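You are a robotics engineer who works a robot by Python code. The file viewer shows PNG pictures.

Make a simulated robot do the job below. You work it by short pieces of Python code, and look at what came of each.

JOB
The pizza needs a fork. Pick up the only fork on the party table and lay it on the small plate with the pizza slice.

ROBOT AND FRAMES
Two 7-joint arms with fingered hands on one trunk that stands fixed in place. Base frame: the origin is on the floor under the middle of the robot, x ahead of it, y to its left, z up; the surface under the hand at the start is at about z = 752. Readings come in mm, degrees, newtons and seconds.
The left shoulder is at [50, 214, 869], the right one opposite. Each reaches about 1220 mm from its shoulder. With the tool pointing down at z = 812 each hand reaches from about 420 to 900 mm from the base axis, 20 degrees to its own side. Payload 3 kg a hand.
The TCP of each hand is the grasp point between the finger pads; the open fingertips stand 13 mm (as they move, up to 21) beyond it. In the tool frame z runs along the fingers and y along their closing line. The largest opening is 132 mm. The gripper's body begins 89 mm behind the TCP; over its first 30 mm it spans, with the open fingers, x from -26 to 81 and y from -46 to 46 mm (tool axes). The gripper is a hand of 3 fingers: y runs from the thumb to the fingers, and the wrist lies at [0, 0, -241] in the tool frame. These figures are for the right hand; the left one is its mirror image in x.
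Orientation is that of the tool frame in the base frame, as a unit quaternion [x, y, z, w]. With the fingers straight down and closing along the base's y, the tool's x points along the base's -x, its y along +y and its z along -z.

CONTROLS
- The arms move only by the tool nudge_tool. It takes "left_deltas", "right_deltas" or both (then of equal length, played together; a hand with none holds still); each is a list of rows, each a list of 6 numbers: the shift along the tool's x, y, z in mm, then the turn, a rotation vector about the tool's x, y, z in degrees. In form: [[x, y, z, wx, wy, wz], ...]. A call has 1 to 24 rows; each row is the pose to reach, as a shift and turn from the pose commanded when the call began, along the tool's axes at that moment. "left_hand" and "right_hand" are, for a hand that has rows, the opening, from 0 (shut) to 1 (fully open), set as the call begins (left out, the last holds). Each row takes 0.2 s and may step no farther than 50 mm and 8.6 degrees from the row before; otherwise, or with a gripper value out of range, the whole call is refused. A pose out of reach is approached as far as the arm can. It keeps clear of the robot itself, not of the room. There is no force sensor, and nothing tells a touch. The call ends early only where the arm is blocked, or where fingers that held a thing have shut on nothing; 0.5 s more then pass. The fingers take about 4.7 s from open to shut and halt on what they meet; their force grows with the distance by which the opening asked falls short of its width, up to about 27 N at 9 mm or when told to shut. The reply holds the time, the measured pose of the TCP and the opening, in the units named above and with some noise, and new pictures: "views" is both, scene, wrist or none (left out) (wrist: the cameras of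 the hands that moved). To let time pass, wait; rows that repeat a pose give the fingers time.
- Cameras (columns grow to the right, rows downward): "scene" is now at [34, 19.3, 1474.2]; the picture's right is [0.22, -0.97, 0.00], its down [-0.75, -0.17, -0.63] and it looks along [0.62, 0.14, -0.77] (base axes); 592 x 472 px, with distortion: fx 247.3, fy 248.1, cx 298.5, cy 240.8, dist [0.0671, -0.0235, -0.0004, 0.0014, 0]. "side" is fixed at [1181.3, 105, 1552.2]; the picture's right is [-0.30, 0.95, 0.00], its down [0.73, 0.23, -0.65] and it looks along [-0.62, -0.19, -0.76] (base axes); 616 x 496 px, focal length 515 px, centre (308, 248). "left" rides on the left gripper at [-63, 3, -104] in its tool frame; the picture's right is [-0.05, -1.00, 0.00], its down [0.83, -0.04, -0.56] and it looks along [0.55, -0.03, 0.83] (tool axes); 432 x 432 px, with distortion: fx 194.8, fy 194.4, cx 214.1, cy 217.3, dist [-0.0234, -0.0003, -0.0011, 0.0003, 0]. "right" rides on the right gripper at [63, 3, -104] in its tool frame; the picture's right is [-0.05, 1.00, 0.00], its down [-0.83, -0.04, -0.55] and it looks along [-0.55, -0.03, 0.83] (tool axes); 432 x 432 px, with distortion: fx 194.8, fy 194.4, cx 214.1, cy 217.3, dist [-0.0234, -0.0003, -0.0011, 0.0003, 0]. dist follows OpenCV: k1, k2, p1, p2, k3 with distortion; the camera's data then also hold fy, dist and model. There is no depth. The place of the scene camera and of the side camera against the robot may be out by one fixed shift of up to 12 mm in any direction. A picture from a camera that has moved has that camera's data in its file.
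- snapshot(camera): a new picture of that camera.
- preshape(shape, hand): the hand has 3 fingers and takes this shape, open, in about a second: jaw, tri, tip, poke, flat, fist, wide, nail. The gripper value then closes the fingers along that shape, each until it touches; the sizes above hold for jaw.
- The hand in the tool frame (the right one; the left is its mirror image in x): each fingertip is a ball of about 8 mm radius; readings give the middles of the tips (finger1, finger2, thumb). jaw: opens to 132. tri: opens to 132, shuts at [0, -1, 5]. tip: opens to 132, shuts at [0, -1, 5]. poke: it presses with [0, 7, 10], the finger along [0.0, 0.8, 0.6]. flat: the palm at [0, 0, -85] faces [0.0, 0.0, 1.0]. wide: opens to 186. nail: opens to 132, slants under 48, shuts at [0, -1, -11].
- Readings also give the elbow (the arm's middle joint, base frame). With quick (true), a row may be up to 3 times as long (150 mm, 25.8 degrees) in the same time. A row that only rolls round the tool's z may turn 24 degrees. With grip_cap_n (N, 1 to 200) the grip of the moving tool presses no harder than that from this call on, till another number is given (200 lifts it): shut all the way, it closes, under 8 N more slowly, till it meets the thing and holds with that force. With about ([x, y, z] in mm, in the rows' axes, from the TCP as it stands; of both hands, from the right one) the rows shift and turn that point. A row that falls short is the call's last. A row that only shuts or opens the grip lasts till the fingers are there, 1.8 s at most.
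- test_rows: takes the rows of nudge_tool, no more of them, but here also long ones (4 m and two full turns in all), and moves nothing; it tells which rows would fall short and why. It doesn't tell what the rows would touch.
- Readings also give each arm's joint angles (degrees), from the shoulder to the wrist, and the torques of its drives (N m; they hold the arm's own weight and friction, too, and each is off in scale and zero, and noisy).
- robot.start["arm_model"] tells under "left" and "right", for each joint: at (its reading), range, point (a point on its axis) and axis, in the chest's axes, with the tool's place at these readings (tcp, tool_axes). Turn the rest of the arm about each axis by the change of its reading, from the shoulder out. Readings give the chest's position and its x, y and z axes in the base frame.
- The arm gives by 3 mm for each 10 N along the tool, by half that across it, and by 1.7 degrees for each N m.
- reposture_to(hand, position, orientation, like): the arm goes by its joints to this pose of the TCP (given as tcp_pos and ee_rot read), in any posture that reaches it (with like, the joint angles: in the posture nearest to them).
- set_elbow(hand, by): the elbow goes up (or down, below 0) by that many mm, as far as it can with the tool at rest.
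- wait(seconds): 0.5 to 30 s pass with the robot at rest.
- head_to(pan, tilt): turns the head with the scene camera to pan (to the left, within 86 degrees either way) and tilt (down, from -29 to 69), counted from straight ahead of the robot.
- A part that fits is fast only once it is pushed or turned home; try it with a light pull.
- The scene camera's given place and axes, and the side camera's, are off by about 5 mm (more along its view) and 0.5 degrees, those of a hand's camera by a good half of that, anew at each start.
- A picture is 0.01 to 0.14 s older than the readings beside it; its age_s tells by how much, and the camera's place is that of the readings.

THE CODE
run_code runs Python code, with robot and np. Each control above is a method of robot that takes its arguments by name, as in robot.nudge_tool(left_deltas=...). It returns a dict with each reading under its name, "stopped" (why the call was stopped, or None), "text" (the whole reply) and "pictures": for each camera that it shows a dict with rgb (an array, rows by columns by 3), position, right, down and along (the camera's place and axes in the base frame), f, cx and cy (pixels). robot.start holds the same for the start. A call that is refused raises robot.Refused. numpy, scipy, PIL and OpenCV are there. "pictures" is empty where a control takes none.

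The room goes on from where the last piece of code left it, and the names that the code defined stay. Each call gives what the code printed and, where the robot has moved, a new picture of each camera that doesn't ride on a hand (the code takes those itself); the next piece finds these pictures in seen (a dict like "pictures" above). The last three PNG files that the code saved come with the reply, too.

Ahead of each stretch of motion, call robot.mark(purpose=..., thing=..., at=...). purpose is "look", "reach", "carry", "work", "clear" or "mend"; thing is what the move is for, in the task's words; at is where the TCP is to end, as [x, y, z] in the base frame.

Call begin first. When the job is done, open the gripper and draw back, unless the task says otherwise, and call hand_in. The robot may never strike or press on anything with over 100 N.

Request:
begin()

```text
The code runs in /workdir/runs/start0.
clock: 0.0
left_tcp_pos: [592.1, 215.6, 1022.7]
left_ee_rot: [0.069, 0.998, 0.0, 0.0]
left_finger_gap: 132.0
left_shape: jaw
left_fingertips: [[-11.8, 75.0, 5.2], [12.3, 73.9, 5.0], [-0.1, -75.2, 4.1]]
left_joint angles: [-1.0, 7.6, 1.0, 20.0, -1.8, 25.7, 82.8]
left_joint torques: [-0.42, -15.3, -0.6, -4.29, 0.08, -0.09, -0.04]
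left_elbow: [362.3, 217.7, 1409.3]
right_tcp_pos: [646.2, -395.7, 1015.2]
right_ee_rot: [0.069, 0.998, 0.0, -0.001]
right_finger_gap: 131.8
right_shape: jaw
right_fingertips: [[11.7, 73.9, 4.8], [-11.7, 73.7, 4.6], [0.1, -74.8, 3.8]]
right_joint angles: [-2.5, 11.6, 13.4, 13.4, -21.8, 29.5, -95.2]
right_joint torques: [0.93, -17.23, -5.08, -4.39, 0.04, 0.24, 0.3]
right_elbow: [407.7, -339.7, 1364.9]
chest position: [-0.4, 0.1, 953.8]
chest axes: [[1.0, 0.0, 0.0], [0.0, 1.0, 0.0], [0.0, 0.0, 1.0]]
head pan, tilt: [12.9, 50.7]
at 0 s; pictures: scene, side
```

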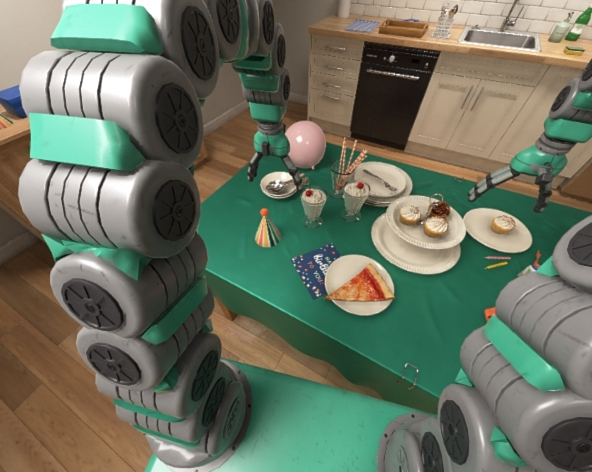

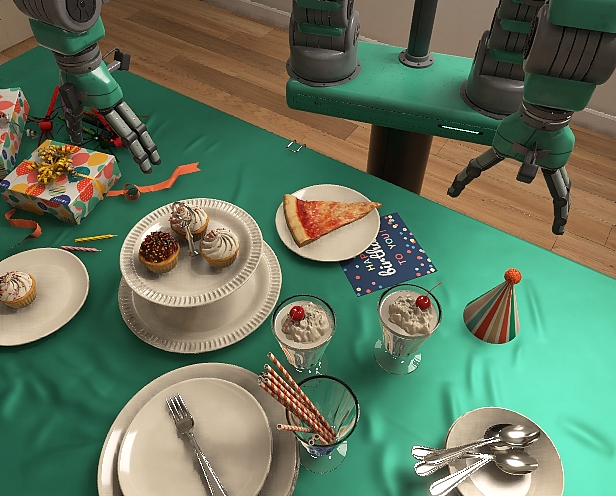

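```python
import cv2, json
from PIL import Image
from scipy.spatial.transform import Rotation as Rot
st=robot.start
print(st.keys())
print(st['arm_model'])
P={}
for c in ['scene','side','left','right']:
    r=robot.snapshot(camera=c)
    P[c]=r['pictures'][c]
    print(c,{k:v for k,v in P[c].items() if k!='rgb'})
def crop(p,x0,y0,x1,y1,s,name):
    im=Image.fromarray(p['rgb'][y0:y1,x0:x1]).resize(((x1-x0)*s,(y1-y0)*s),Image.BICUBIC); im.save(name)
crop(P['scene'],280,130,480,330,5,'a.png')
crop(P['side'],80,330,380,496,4,'b.png')
Image.fromarray(np.hstack([P['left']['rgb'],P['right']['rgb']])).resize((1728,864),Image.BICUBIC).save('c.png')
```

```text
dict_keys(['stopped', 'text', 'clock', 'left_tcp_pos', 'left_ee_rot', 'left_finger_gap', 'left_shape', 'left_fingertips', 'left_joint angles', 'left_joint torques', 'left_elbow', 'right_tcp_pos', 'right_ee_rot', 'right_finger_gap', 'right_shape', 'right_fingertips', 'right_joint angles', 'right_joint torques', 'right_elbow', 'chest position', 'chest axes', 'head pan, tilt', 'pictures', 'arm_model'])
{'left': {'at': [-1.0, 7.63, 0.97, 20.0, -1.83, 25.69, 82.79], 'range': [[-141.0, 141.0], [-24.0, 37.0], [-36.0, 36.0], [-17.0, 37.0], [-164.0, 164.0], [-39.0, 39.0], [-172.0, 172.0]], 'point': [[50.0, 213.8, -85.0], [80.0, 213.2, 148.2], [139.0, 213.5, 287.7], [362.7, 217.8, 456.7], [436.6, 216.9, 439.8], [592.4, 215.2, 309.6], [592.4, 215.2, 249.6]], 'axis': [[0.0, 0.0, 1.0], [0.0523, 2.9995, 0.0], [-1.842, 0.0321, 0.7784], [0.0172, 3.998, -0.1243], [-0.9746, 0.0111, 0.2235], [0.0344, 2.9998, 0.0003], [0.0, -0.0001, 1.0]], 'slides': [False, False, False, False, False, False, False], 'tcp': [592.4, 215.2, 68.3], 'tool_axes': [[-0.9906, 0.1368, 0.0], [0.1368, 0.9906, 0.0001], [0.0, 0.0001, -1.0]]}, 'right': {'at': [-2.48, 11.57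, 13.45, 13.42, -21.84, 29.55, -95.19], 'range': [[-141.0, 141.0], [-24.0, 37.0], [-36.0, 36.0], [-17.0, 37.0], [-164.0, 164.0], [-39.0, 39.0], [-172.0, 172.0]], 'point': [[50.0, -213.7, -85.0], [94.9, -211.8, 143.9], [180.7, -225.7, 266.7], [408.2, -340.4, 410.9], [482.0, -357.5, 409.1], [645.4, -395.4, 302.6], [645.3, -395.4, 242.6]], 'axis': [[0.0, 0.0, -1.0], [-0.1298, 2.9972, 0.0], [1.6427, 0.0711, -1.1387], [0.8751, 3.6084, 1.4878], [0.9738, -0.2261, -0.0244], [0.6785, 2.9223, 0.0], [-0.0007, 0.0002, -1.0]], 'slides': [False, False, False, False, False, False, False], 'tcp': [645.2, -395.4, 61.2], 'tool_axes': [[-0.9906, 0.1371, 0.0007], [0.1371, 0.9906, 0.0001], [-0.0007, 0.0002, -1.0]]}}
scene {'position': array([  34. ,   19.3, 1474.2]), 'right': array([ 0.224 , -0.9746,  0.    ]), 'down': array([-0.7541, -0.1733, -0.6335]), 'along': array([ 0.6174,  0.1419, -0.7737]), 'f': 247.3, 'cx': 298.5, 'cy': 240.8, 'fy': 248.1, 'dist': array([ 0.0671, -0.0235, -0.0004,  0.0014,  0.    ]), 'model': 'radial', 'age_s': 0.037}
side {'position': array([1181.3,  105. , 1552.2]), 'right': array([-0.2991,  0.9542,  0.    ]), 'down': array([ 0.7283,  0.2282, -0.6461]), 'along': array([-0.6166, -0.1932, -0.7632]), 'f': 514.6, 'cx': 308.0, 'cy': 248.0, 'age_s': 0.019}
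left {'position': array([ 653.6,  210.9, 1125.5]), 'right': array([-0.0849, -0.9964, -0.    ]), 'down': array([-0.8292,  0.0706,  0.5545]), 'along': array([-0.5526,  0.0471, -0.8321]), 'f': 194.8, 'cx': 214.1, 'cy': 217.3, 'fy': 194.4, 'dist': array([-0.0234, -0.0003, -0.0011,  0.0003,  0.    ]), 'model': 'radial', 'age_s': 0.038}
right {'position': array([ 584.2, -384.1, 1119.8]), 'right': array([ 0.1882,  0.9821, -0.0012]), 'down': array([ 0.8171, -0.1559,  0.555 ]), 'along': array([ 0.5449, -0.1053, -0.8319]), 'f': 194.8, 'cx': 214.1, 'cy': 217.3, 'fy': 194.4, 'dist': array([-0.0234, -0.0003, -0.0011,  0.0003,  0.    ]), 'model': 'radial', 'age_s': 0.042}
at 0 s; pictures: a.png, b.png, c.png
```

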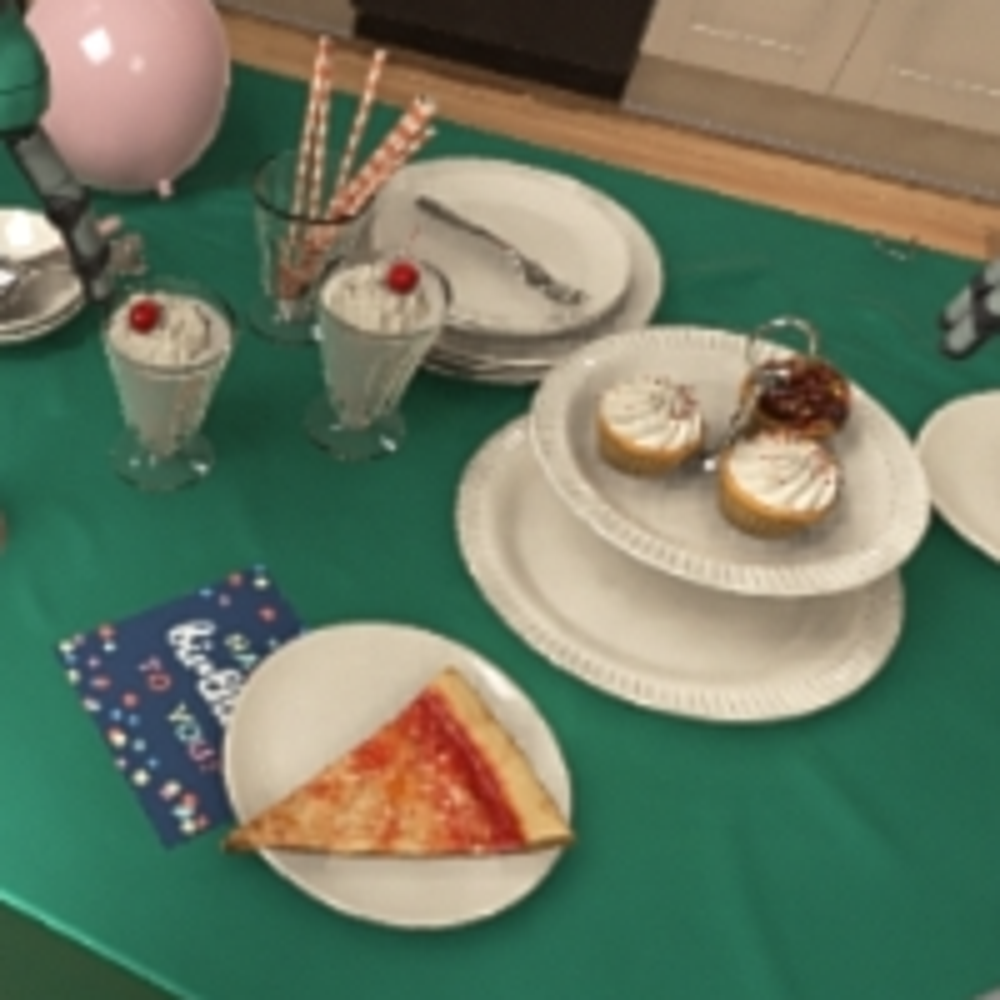

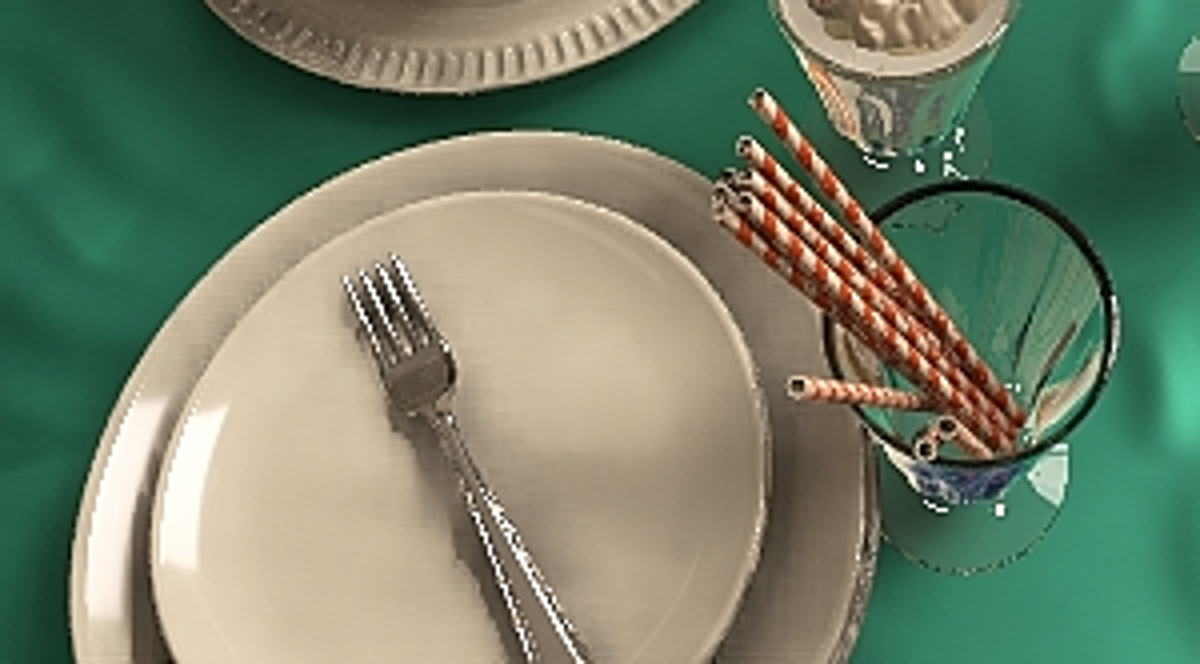

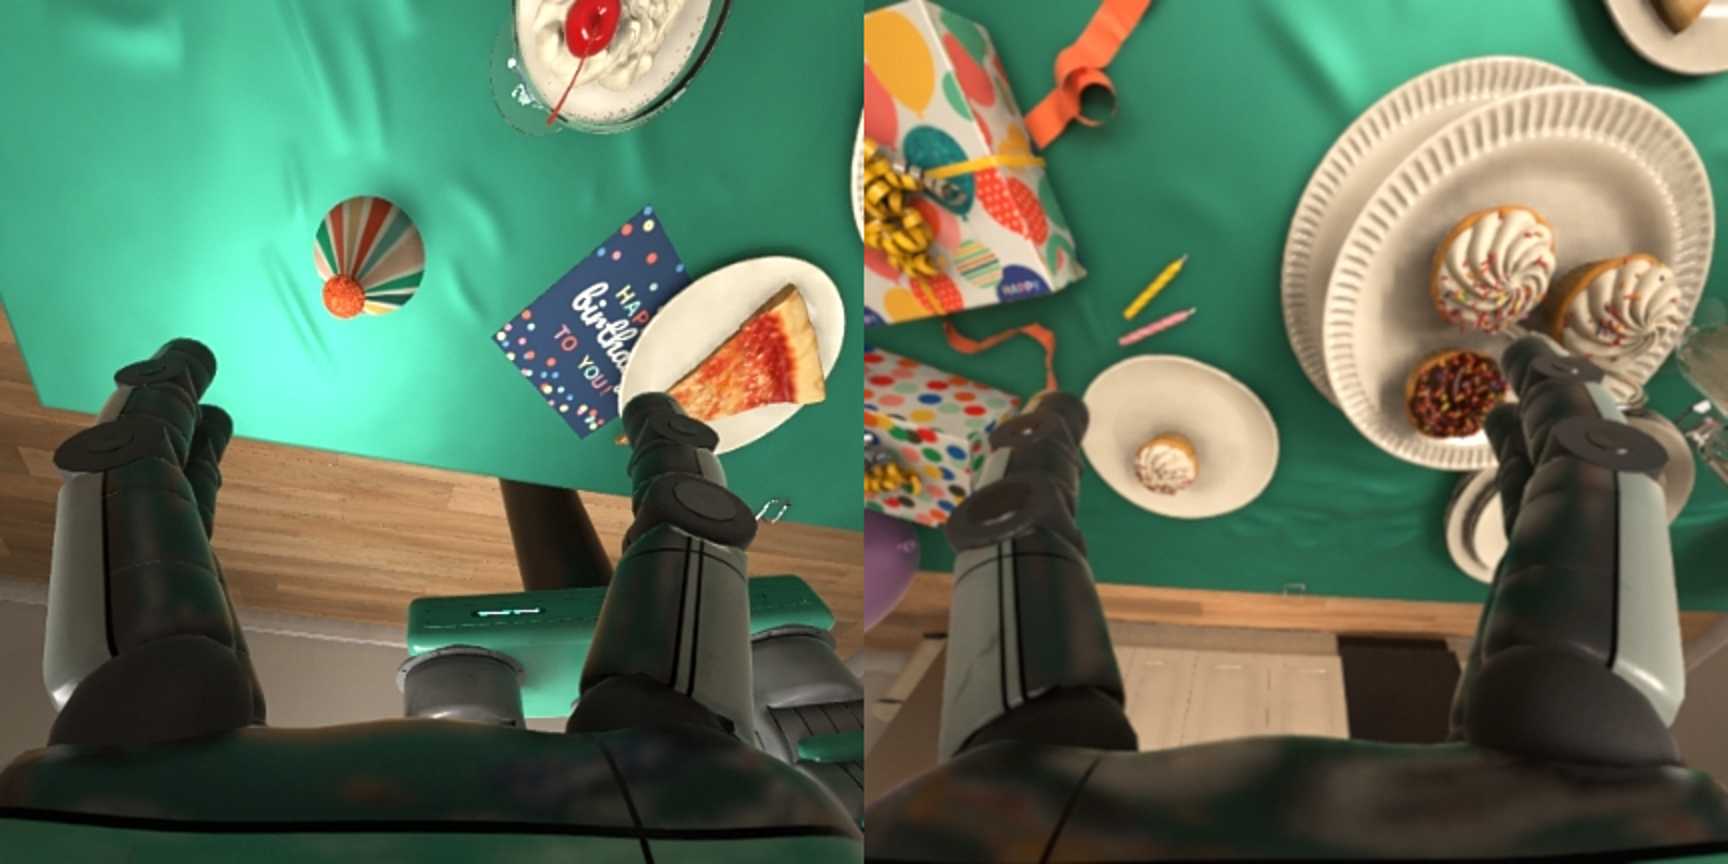

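```python
def K(p): return np.array([[p['f'],0,p['cx']],[0,p.get('fy',p['f']),p['cy']],[0,0,1.]])
def Rm(p): return np.array([p['right'],p['down'],p['along']],float)
def D(p): return np.array(p.get('dist',np.zeros(5)),float)
def ray(p,u,v):
    x=cv2.undistortPoints(np.array([[[u,v]]],float),K(p),D(p)).ravel()
    d=Rm(p).T@np.array([x[0],x[1],1]); return np.array(p['position'],float),d/np.linalg.norm(d)
def onz(p,u,v,z):
    o,d=ray(p,u,v); return o+d*(z-o[2])/d[2]
def proj(p,X):
    X=np.atleast_2d(X).astype(float); c=(X-p['position'])@Rm(p).T
    return cv2.projectPoints(c,np.zeros(3),np.zeros(3),K(p),D(p))[0].reshape(-1,2)
def tri(*obs):
    A=np.zeros((3,3));b=np.zeros(3);rs=[]
    for p,u,v in obs:
        o,d=ray(p,u,v);M=np.eye(3)-np.outer(d,d);A+=M;b+=M@o;rs.append((o,M))
    X=np.linalg.solve(A,b); return X.round(1),[round(float(np.linalg.norm(M@(X-o))),1) for o,M in rs]
np.set_printoptions(suppress=True,precision=2)
sc=lambda x,y:(P['scene'],280+(x+.5)/5-.5,130+(y+.5)/5-.5)
sd=lambda x,y:(P['side'],80+(x+.5)/4-.5,330+(y+.5)/4-.5)
S=P['side']
print('tine tips',tri(sc(580,300),sd(368,268)))
print('neck',tri(sc(515,255),sd(440,415)))
print('handle end',onz(*sc(417,202),790))
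print('cherry1',tri(sc(403,277),(S,297,313)))
print('cherry2',tri(sc(143,316),(S,423,302),(P['left'],296,13)))
print('pizza tip',tri(sc(225,850),(S,381,204)))
print('pizza c1',tri(sc(450,668),(S,300,246),(P['left'],395,142)))
print('pizza c2',tri(sc(573,840),(S,285,195),(P['left'],412,199)))
print('hat',tri((P['scene'],264,212),(S,513,275),(P['left'],172,148)))
print('straw',tri(sc(425,103),sd(725,190)))
print('straw',tri(sc(380,52),sd(797,386)))
print('straw',tri(sc(324,40),sd(935,440)))
print('stand top',tri(sc(785,320),(S,180,203)))
print('card',tri(sc(262,565),(S,357,297),(P['left'],324,102)),tri(sc(55,643),(S,437,270),(P['left'],246,168)))
crop(P['side'],100,170,450,380,4,'a.png')
crop(P['scene'],335,150,425,220,12,'b.png')
```

```text
tine tips (array([ 924.5, -191. ,  805.8]), [2.6, 2.6])
neck (array([ 968.7, -137.8,  809.9]), [3.3, 3.3])
handle end [1055.66  -50.38  790.  ]
cherry1 (array([786.5, -35.3, 908.5]), [0.5, 0.5])
cherry2 (array([705. , 139.2, 904. ]), [2.8, 2.2, 3.8])
pizza tip (array([386.2,  19. , 771.8]), [0.7, 0.7])
pizza c1 (array([ 551. , -107.7,  770.7]), [2.7, 2.0, 4.1])
pizza c2 (array([ 433.9, -181.3,  782.1]), [2.9, 1.7, 3.4])
hat (array([598.8, 268.7, 886.7]), [0.4, 2.3, 2.6])
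straw (array([922.9, -33.4, 963.7]), [3.6, 3.6])
straw (array([976.1,   7.5, 969.7]), [1.8, 1.8])
straw (array([979.9,  50.8, 972.4]), [2.5, 2.5])
stand top (array([ 695.3, -253. ,  983.5]), [3.8, 3.8])
card (array([623.8,  28.5, 755.7]), [2.6, 1.8, 3.9]) (array([520.2, 160.3, 760.5]), [0.7, 0.5, 0.2])
at 0 s; pictures: a.png, b.png
```

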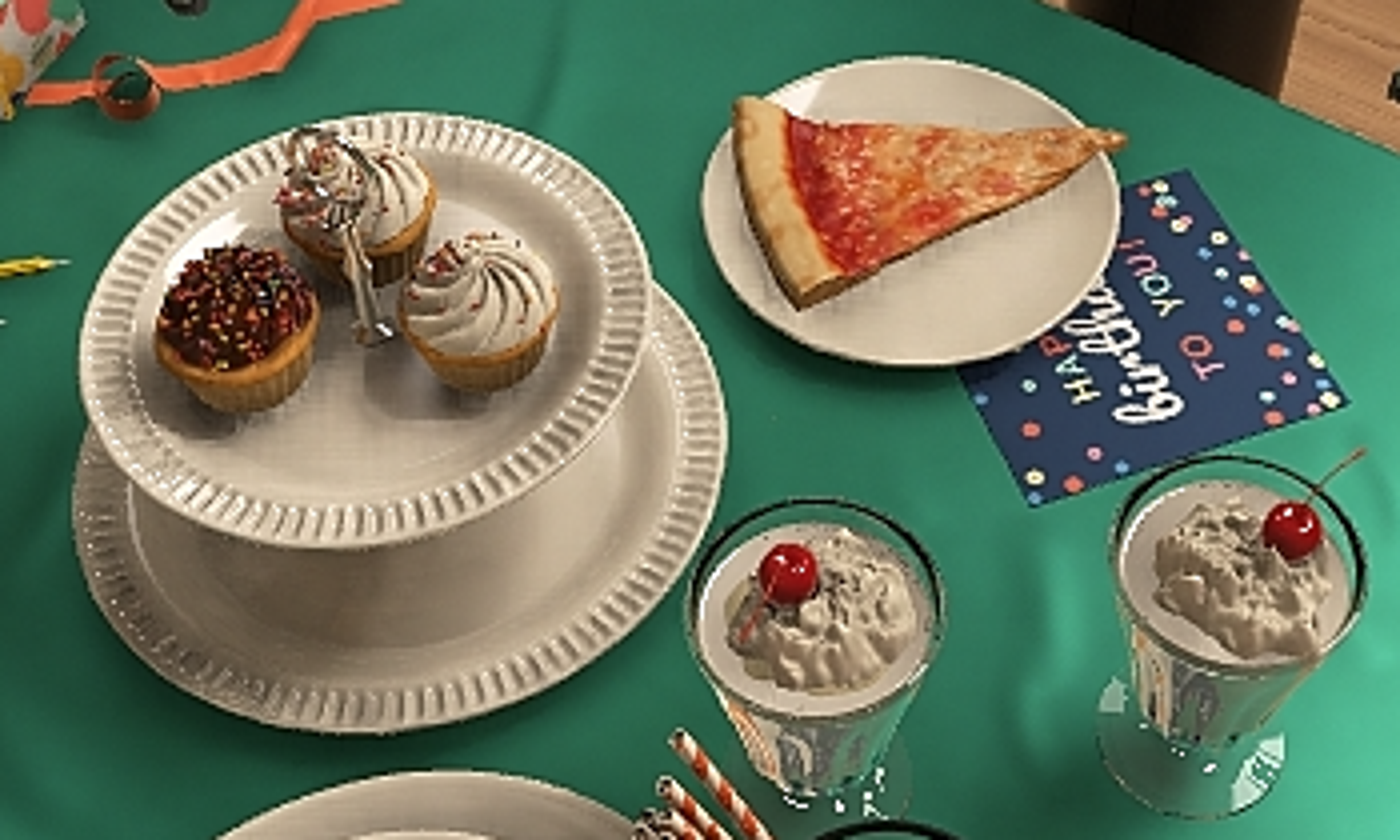

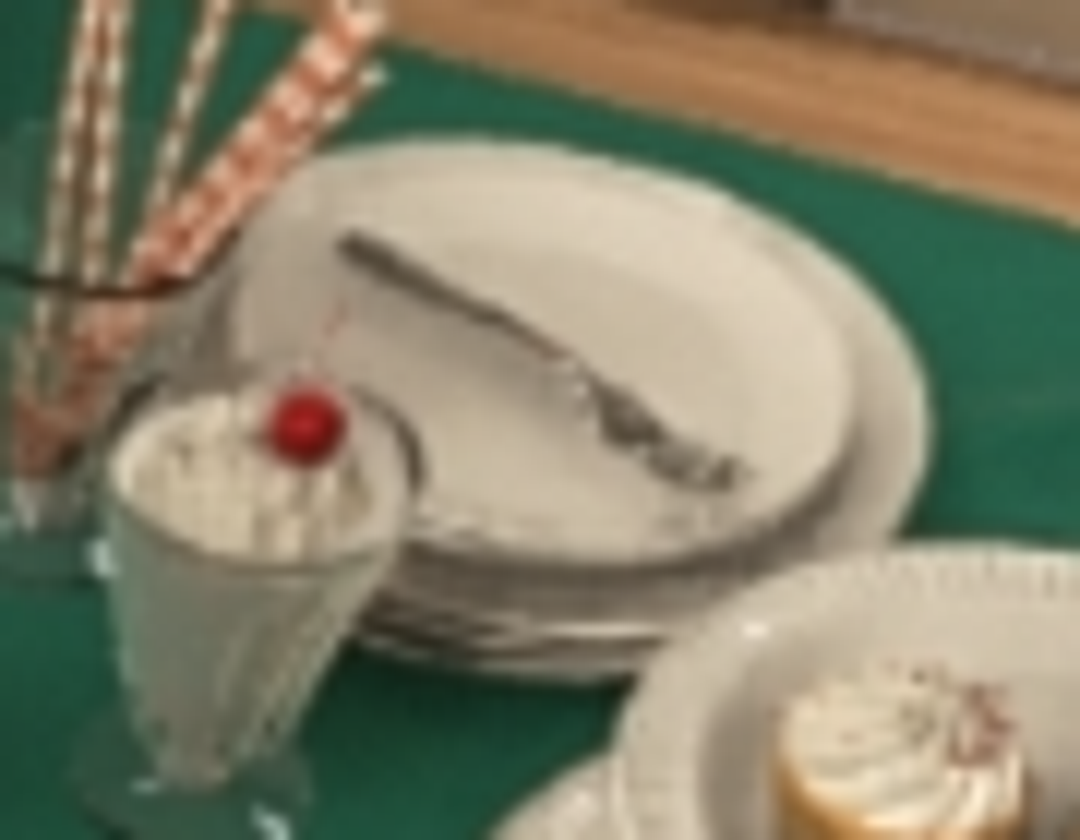

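```python
from scipy.optimize import least_squares
def fitcircle(obs,x0):
    def res(x):
        out=[]
        for p,u,v in obs:
            X=onz(p,u,v,x[2]); out.append(np.hypot(*(X[:2]-x[:2]))-x[3])
        return out
    r=least_squares(res,x0); return r.x,np.round(r.fun,1)
sd2=lambda x,y:(P['side'],100+(x+.5)/4-.5,170+(y+.5)/4-.5)
sc2=lambda x,y:(P['scene'],335+(x+.5)/12-.5,150+(y+.5)/12-.5)
lf=lambda x,y:(P['left'],(x+.5)/2-.5,(y+.5)/2-.5)
print('pizza plate',fitcircle([sd2(910,56),sd2(700,200),sd2(910,368),sd2(1122,215),sd2(1060,320),sd2(760,315),sd2(1050,100),sc(370,621),sc(222,750),sc(425,928),sc(572,790),sc(300,893),sc(520,682),sc(270,655),lf(775,256),lf(845,320),lf(690,283),lf(790,415)],[475,-75,770,100]))
print('top plate',fitcircle([sd(510,190),sd(152,540),sd(772,470),sd(715,660),sd(260,300),sd(700,290),sc2(470,138),sc2(855,370),sc2(560,565),sc2(235,290),sc2(780,510)],[975,-120,815,100]))
def Rq(q): return Rot.from_quat(q).as_matrix()
cur={h:(np.array(st[h+'_tcp_pos']),Rq(st[h+'_ee_rot'])) for h in ['left','right']}
def row(h,p,R,base=None):
    p0,R0=base or cur[h]
    return list(R0.T@(np.array(p)-p0))+list(Rot.from_matrix(R0.T@R).as_rotvec(degrees=True))
def down(yaw):
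    # yaw: direction of tool y in base
    y=np.array([np.cos(np.radians(yaw)),np.sin(np.radians(yaw)),0]);z=np.array([0,0,-1.]);return np.column_stack([np.cross(y,z),y,z])
def lean(R,az,t):
    # tool z tips toward azimuth az by t degrees
    d=np.array([np.cos(np.radians(az)),np.sin(np.radians(az)),0]);ax=np.cross([0,0,-1.],d)
    return Rot.from_rotvec(ax*np.radians(t)).as_matrix()@R
for h in ['right','left']:
  for az,t in [(0,0),(6,10),(6,15),(6,20),(53,15),(53,25)]:
    r=robot.test_rows(**{h+'_deltas':[row(h,[980,-120,805],lean(down(143),az,t))]})
    print(h,az,t,r['text'])
```

```text
pizza plate (array([469.26, -74.94, 772.94, 108.75]), array([ 4.9,  2. , -0.5, -0.6, -3.6, -1.2,  1. ,  3.7, -1.6, -0.1,  3.2,
        1.7,  5.7, -0.5, -1.7, -6.5,  2.2, -8.2]))
top plate (array([ 989.19, -122.64,  806.93,  112.85]), array([ 2. , -4.9, -3.4, -4.1, -1.4, -4.7, 12.2, -5.4, 11.8, -2.6,  0.7]))
right 0 0 right hand would fall short: row 1 (row 1: joint 6 at its end (1 is at the shoulder); short by 194.0 mm and 24.0 degrees; no clear posture reaches the last pose from here; it does with the tool turned by [4.0, -30.0, 0.0] degrees about the base axes)
right fingertips at the last pose, as now bent (base frame): [[913.0, -85.0, 800.0], [927.0, -65.0, 800.0], [1039.0, -165.0, 801.0]]
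right 6 10 right hand would fall short: row 1 (row 1: the arm can't take that pose from this posture; short by 131.0 mm and 17.0 degrees; no clear posture reaches the last pose from here; it does with the tool turned by [-18.0, -24.0, -4.0] degrees about the base axes)
right fingertips at the last pose, as now bent (base frame): [[915.0, -84.0, 789.0], [929.0, -65.0, 792.0], [1039.0, -165.0, 811.0]]
right 6 15 right hand would fall short: row 1 (row 1: the arm can't take that pose from this posture; short by 92.0 mm and 12.0 degrees; no clear posture reaches the last pose from here; it does with the tool turned by [-9.0, -12.0, -3.0] degrees about the base axes)
right fingertips at the last pose, as now bent (base frame): [[916.0, -84.0, 784.0], [930.0, -65.0, 788.0], [1038.0, -165.0, 816.0]]
right 6 20 right hand would fall short: row 1 (row 1: the arm can't take that pose from this posture; short by 49.0 mm and 6.0 degrees; no clear posture reaches the last pose from here; it does with the tool turned by [-8.0, -12.0, -4.0] degrees about the base axes)
right fingertips at the last pose, as now bent (base frame): [[918.0, -84.0, 779.0], [932.0, -65.0, 785.0], [1037.0, -165.0, 820.0]]
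right 53 15 right hand would fall short: row 1 (row 1: the arm can't take that pose from this posture; short by 127.0 mm and 17.0 degrees; no clear posture reaches the last pose from here; it does with the tool turned by [-17.0, -23.0, -8.0] degrees about the base axes)
right fingertips at the last pose, as now bent (base frame): [[914.0, -83.0, 797.0], [928.0, -65.0, 803.0], [1040.0, -164.0, 801.0]]
right 53 25 right hand would fall short: row 1 (row 1: the arm can't take that pose from this posture; short by 73.0 mm and 10.0 degrees; no clear posture reaches the last pose from here; it does with the tool turned by [-8.0, -11.0, -6.0] degrees about the base axes)
right fingertips at the last pose, as now bent (base frame): [[915.0, -82.0, 796.0], [928.0, -65.0, 806.0], [1040.0, -163.0, 802.0]]
left 0 0 left hand would fall short: row 1 (row 1: joint 6 at its end (1 is at the shoulder); short by 235.0 mm and 25.0 degrees; no clear posture reaches the last pose from here)
left fingertips at the last pose, as now bent (base frame): [[929.0, -66.0, 799.0], [914.0, -85.0, 799.0], [1041.0, -165.0, 800.0]]
left 6 10 left hand would fall short: row 1 (row 1: the arm can't take that pose from this posture; short by 187.0 mm and 20.0 degrees; no clear posture reaches the last pose from here)
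left fingertips at the last pose, as now bent (base frame): [[930.0, -66.0, 791.0], [916.0, -85.0, 789.0], [1040.0, -165.0, 810.0]]
left 6 15 left hand would fall short: row 1 (row 1: the arm can't take that pose from this posture; short by 160.0 mm and 18.0 degrees; no clear posture reaches the last pose from here; it does with the tool turned by [-17.0, -24.0, -5.0] degrees about the base axes)
left fingertips at the last pose, as now bent (base frame): [[932.0, -66.0, 788.0], [918.0, -85.0, 783.0], [1040.0, -165.0, 815.0]]
left 6 20 left hand would fall short: row 1 (row 1: the arm can't take that pose from this posture; short by 128.0 mm and 15.0 degrees; no clear posture reaches the last pose from here; it does with the tool turned by [-17.0, -24.0, -7.0] degrees about the base axes)
left fingertips at the last pose, as now bent (base frame): [[933.0, -66.0, 784.0], [920.0, -85.0, 778.0], [1039.0, -165.0, 819.0]]
left 53 15 left hand would fall short: row 1 (row 1: the arm can't take that pose from this posture; short by 197.0 mm and 22.0 degrees; no clear posture reaches the last pose from here)
left fingertips at the last pose, as now bent (base frame): [[929.0, -65.0, 803.0], [915.0, -84.0, 796.0], [1041.0, -164.0, 800.0]]
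left 53 25 left hand would fall short: row 1 (row 1: the arm can't take that pose from this posture; short by 175.0 mm and 20.0 degrees; no clear posture reaches the last pose from here)
left fingertips at the last pose, as now bent (base frame): [[929.0, -65.0, 805.0], [916.0, -83.0, 795.0], [1042.0, -164.0, 801.0]]
at 0 s; pictures: scene, side
```

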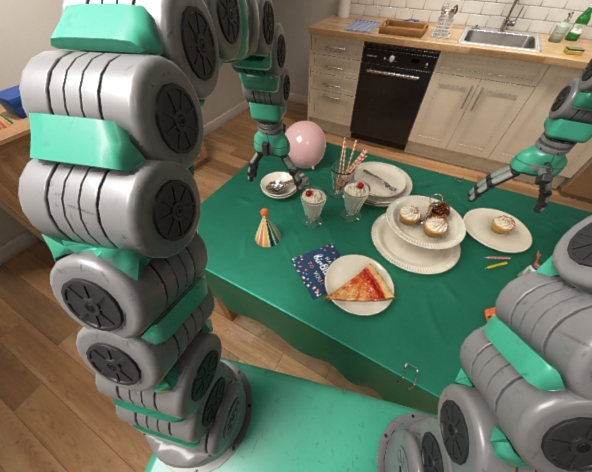

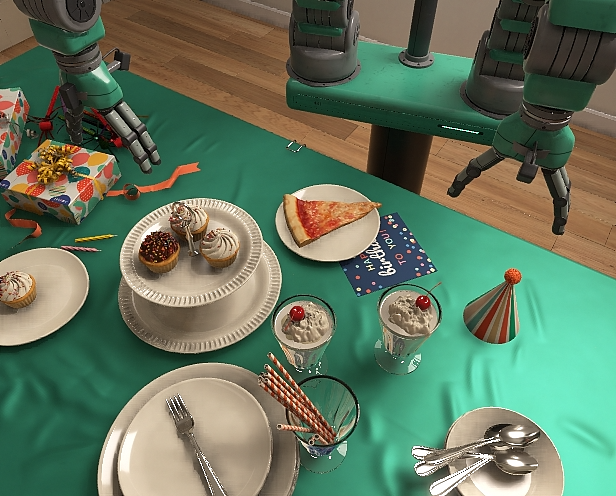

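```python
AM=st['arm_model'];chest=np.array(st['chest position'])
def fk(h,q,pts=False):
    m=AM[h];R=np.eye(3);t=np.zeros(3);ps=[]
    for i in range(7):
        p=np.array(m['point'][i]);a=np.array(m['axis'][i])
        ps.append(R@p+t+chest)
        Ri=Rot.from_rotvec(a*np.radians(q[i]-m['at'][i])).as_matrix()
        t=t+R@(p-Ri@p);R=R@Ri
    X=R@np.array(m['tcp'])+t+chest;Rt=R@np.array(m['tool_axes']).T
    return (X,Rt,np.array(ps)) if pts else (X,Rt)
def ik(h,p,R,q0=None):
    m=AM[h];lo,hi=np.array(m['range']).T
    q0=np.array(m['at'] if q0 is None else q0,float)
    def res(q):
        X,Rt=fk(h,q);return np.r_[X-p,5*Rot.from_matrix(Rt.T@R).as_rotvec(degrees=True),0.003*(q-q0)]
    r=least_squares(res,np.clip(q0,lo+.01,hi-.01),bounds=(lo,hi));return r.x,np.linalg.norm(r.fun[:6])
for az,t in [(6,25),(6,30),(30,30),(30,35),(40,35),(53,30),(53,35),(53,40),(53,45)]:
    R=lean(down(143),az,t)
    q,e=ik('right',np.array([980,-120,805]),R)
    r=robot.test_rows(right_deltas=[row('right',[980,-120,805],R)])
    print(az,t,q,round(e,1),r['text'].split('\n')[0]); print(fk('right',q,True)[2][3:].round(0).tolist())
print(r.keys())
```

```text
6 25 [ -10.82   27.8     2.57   -2.31   -0.4    24.31 -137.44] 72.6 every row is in reach
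[[526.0, -166.0, 1046.0], [599.0, -159.0, 1067.0], [789.0, -140.0, 1015.0], [822.0, -136.0, 964.0]]
6 30 [ -10.82   28.03    2.58   -2.31   -0.3    22.99 -137.45] 59.3 every row is in reach
[[525.0, -166.0, 1041.0], [598.0, -159.0, 1061.0], [788.0, -140.0, 1006.0], [823.0, -136.0, 958.0]]
30 30 [  -7.76   28.02    3.79   -2.18   13.27   23.68 -142.41] 69.0 every row is in reach
[[528.0, -203.0, 1041.0], [601.0, -203.0, 1060.0], [791.0, -178.0, 1007.0], [823.0, -164.0, 959.0]]
30 35 [  -7.16   28.3     4.04   -2.12   16.47   22.46 -144.3 ] 58.4 every row is in reach
[[527.0, -210.0, 1035.0], [600.0, -212.0, 1053.0], [789.0, -185.0, 997.0], [824.0, -169.0, 951.0]]
40 35 [  -5.96   28.28    4.53   -1.97   21.82   23.25 -145.91] 69.1 every row is in reach
[[527.0, -225.0, 1035.0], [600.0, -229.0, 1052.0], [789.0, -200.0, 998.0], [822.0, -181.0, 952.0]]
53 30 [  -5.63   27.96    4.65   -1.93   22.37   25.37 -144.35] 92.8 right hand would fall short: row 1 (row 1: the arm can't take that pose from this posture; short by 50.0 mm and 7.0 degrees; no clear posture reaches the last pose from here; it does with the tool turned by [-8.0, -10.0, -8.0] degrees about the base axes)
[[527.0, -229.0, 1043.0], [601.0, -234.0, 1061.0], [791.0, -206.0, 1010.0], [819.0, -185.0, 961.0]]
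53 35 [  -4.75   28.23    5.02   -1.77   26.98   24.53 -146.66] 86.6 right hand would fall short: row 1 (row 1: the arm can't take that pose from this posture; short by 29.0 mm and 4.0 degrees; no clear posture reaches the last pose from here; it does with the tool turned by [-7.0, -10.0, -9.0] degrees about the base axes)
[[526.0, -240.0, 1036.0], [600.0, -247.0, 1053.0], [789.0, -217.0, 1001.0], [819.0, -193.0, 954.0]]
53 40 [  -3.89   28.54    5.39   -1.57   31.9    23.69 -149.42] 81.3 right hand would fall short: row 1 (row 1: the arm can't take that pose from this posture; short by 11.0 mm and 2.0 degrees; no clear posture reaches the last pose from here; it does with the tool turned by [-7.0, -9.0, -10.0] degrees about the base axes)
[[524.0, -251.0, 1029.0], [598.0, -260.0, 1043.0], [787.0, -227.0, 990.0], [818.0, -200.0, 947.0]]
53 45 [  -3.06   28.88    5.78   -1.33   37.19   22.87 -152.68] 77.2 every row is in reach
[[522.0, -261.0, 1022.0], [596.0, -272.0, 1033.0], [784.0, -237.0, 979.0], [817.0, -207.0, 938.0]]
dict_keys(['stopped', 'text', 'every row is in reach', 'right fingertips at the last pose, as now bent (base frame)', 'pictures'])
at 0 s; pictures: scene, side
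```

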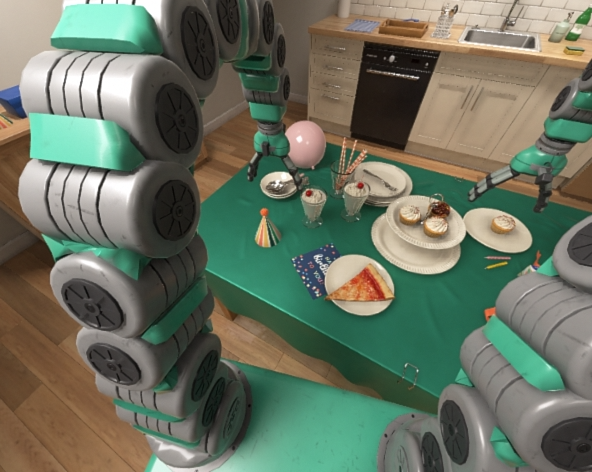

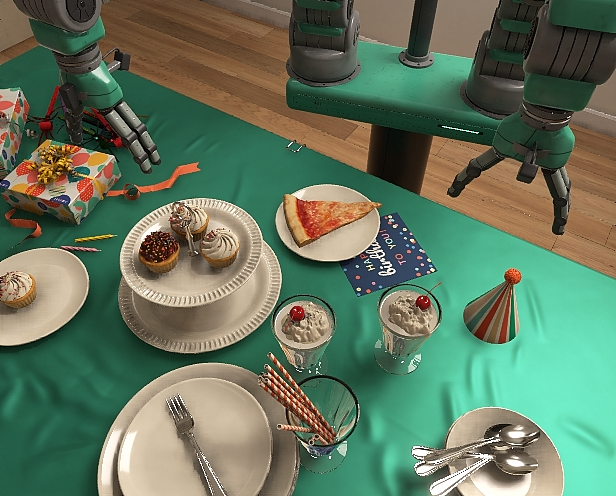

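```python
def rx(a): return Rot.from_euler('x',a,degrees=True).as_matrix()
def ry(a): return Rot.from_euler('y',a,degrees=True).as_matrix()
def rz(a): return Rot.from_euler('z',a,degrees=True).as_matrix()
Toff={'left':np.eye(3),'right':np.eye(3)}
def fk(h,q,pts=False):
    s=1 if h=='left' else -1;L=75.8
    p=chest+np.array([50,213.75*s,0]);R=rz(s*q[0]);ps=[]
    seq=[(ry(q[1]),L)]*3+[(rx(-s*q[2]),L)]*2+[(ry(q[3]),L)]*4+[(rz(-s*q[4]),65.3)]+[(ry(q[5]),L)]*2+[(ry(q[5]),60),(rz(-s*q[6]),181.3)]
    for Ri,l in seq:
        ps.append(p);R=R@Ri;p=p+R[:,2]*l
    R=R@Toff[h]
    return (p,R,np.array(ps)) if pts else (p,R)
for h in ['left','right']:
    p,R=fk(h,AM[h]['at']);T=R.T@np.array(AM[h]['tool_axes']).T;print(p-chest,AM[h]['tcp'],T.round(3).tolist());Toff[h]=T.round()
stand=np.array([695,-253,985])
for yaw in [143,-37]:
  for az,t in [(6,22),(6,25),(6,30),(30,28),(30,30),(30,35),(40,32),(40,35),(45,38),(53,40),(53,45)]:
    R=lean(down(yaw),az,t)
    q,e=ik('right',np.array([980,-120,805]),R,[0,20,0,5,0,25,-140 if yaw>0 else 40])
    ps=fk('right',q,True)[2]
    dense=np.vstack([np.linspace(ps[i],ps[i+1],10) for i in range(len(ps)-1)])
    print(yaw,az,t,q,round(e,1),'stand',np.linalg.norm(dense-stand,axis=1).min().round(),'yz',R[2,1].round(2),'xz',R[2,0].round(2))
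```

```text
[592.63 215.16  68.72] [592.4, 215.2, 68.3] [[0.0, -1.0, -0.0], [1.0, 0.0, 0.001], [-0.001, -0.0, 1.0]]
[ 645.29 -395.38   61.34] [645.2, -395.4, 61.2] [[-0.0, -1.0, 0.0], [1.0, -0.0, -0.0], [0.0, 0.0, 1.0]]
143 6 22 [  -5.72   31.72    0.01   -5.11    0.11   27.19 -137.29] 12.4 stand 134.0 yz -0.27 xz -0.26
143 6 25 [  -5.71   31.8     0.01   -5.05    0.13   26.51 -137.3 ] 2.1 stand 132.0 yz -0.31 xz -0.29
143 6 30 [  -2.95   27.13   -1.9     3.4     0.17   18.33 -136.2 ] 0.0 stand 152.0 yz -0.37 xz -0.34
143 30 28 [  -1.92   31.95    0.61   -4.96   13.62   26.38 -141.84] 2.1 stand 94.0 yz -0.18 xz -0.43
143 30 30 [   1.88   29.68   -1.84   -0.92   14.79   22.78 -143.45] 0.0 stand 105.0 yz -0.2 xz -0.46
143 30 35 [   3.4    27.     -2.4     4.28   21.24   17.37 -150.14] 0.0 stand 109.0 yz -0.22 xz -0.53
143 40 32 [   0.18   32.18    0.94   -4.84   21.4    26.16 -144.69] 1.7 stand 74.0 yz -0.12 xz -0.52
143 40 35 [   6.57   29.61   -3.12   -0.12   24.19   21.85 -148.27] 0.0 stand 87.0 yz -0.13 xz -0.56
143 45 38 [  11.95   34.3    -5.9    -7.38   24.14   26.56 -142.63] 0.0 stand 44.0 yz -0.09 xz -0.61
143 53 40 [   3.56   32.74    1.44   -4.56   34.63   26.05 -149.61] 6.6 stand 54.0 yz -0.0 xz -0.64
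143 53 45 [   9.04   33.6    -1.5    -5.15   38.11   25.45 -150.55] 0.0 stand 51.0 yz -0.0 xz -0.71
-37 6 22 [-5.72 31.72  0.01 -5.11  0.11 27.19 42.71] 12.4 stand 134.0 yz 0.27 xz 0.26
-37 6 25 [-5.71 31.8   0.01 -5.05  0.13 26.51 42.7 ] 2.1 stand 132.0 yz 0.31 xz 0.29
-37 6 30 [-2.95 27.13 -1.9   3.4   0.17 18.33 43.8 ] 0.0 stand 152.0 yz 0.37 xz 0.34
-37 30 28 [-1.92 31.95  0.61 -4.96 13.62 26.38 38.16] 2.1 stand 94.0 yz 0.18 xz 0.43
-37 30 30 [ 1.88 29.68 -1.84 -0.92 14.79 22.78 36.55] 0.0 stand 105.0 yz 0.2 xz 0.46
-37 30 35 [ 3.4  27.   -2.39  4.28 21.24 17.37 29.86] 0.0 stand 109.0 yz 0.22 xz 0.53
-37 40 32 [ 0.18 32.18  0.94 -4.84 21.4  26.16 35.31] 1.7 stand 74.0 yz 0.12 xz 0.52
-37 40 35 [ 6.57 29.61 -3.12 -0.12 24.19 21.85 31.73] 0.0 stand 87.0 yz 0.13 xz 0.56
-37 45 38 [11.95 34.3  -5.9  -7.38 24.14 26.56 37.37] 0.0 stand 44.0 yz 0.09 xz 0.61
-37 53 40 [ 3.56 32.74  1.44 -4.56 34.63 26.05 30.39] 6.6 stand 54.0 yz 0.0 xz 0.64
-37 53 45 [ 9.04 33.6  -1.5  -5.15 38.11 25.45 29.45] 0.0 stand 51.0 yz 0.0 xz 0.71
at 0 s; pictures: none, as the robot has not moved
```

```python
def avg(c,n=6):
    ps=[robot.snapshot(camera=c)['pictures'][c] for i in range(n)]
    p=dict(ps[-1]);p['rgb']=np.mean([x['rgb'].astype(float) for x in ps],0).round().astype(np.uint8)
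    for k in ['position','right','down','along']: p[k]=np.mean([x[k] for x in ps],0)
    return p
for c in ['scene','side','right','left']: P[c]=avg(c,5)
crop(P['side'],430,60,616,250,5,'a.png')
crop(P['side'],150,385,250,496,9,'b.png')
crop(P['scene'],390,60,592,260,5,'c.png')
```

```text
at 0 s; pictures: a.png, b.png, c.png
```

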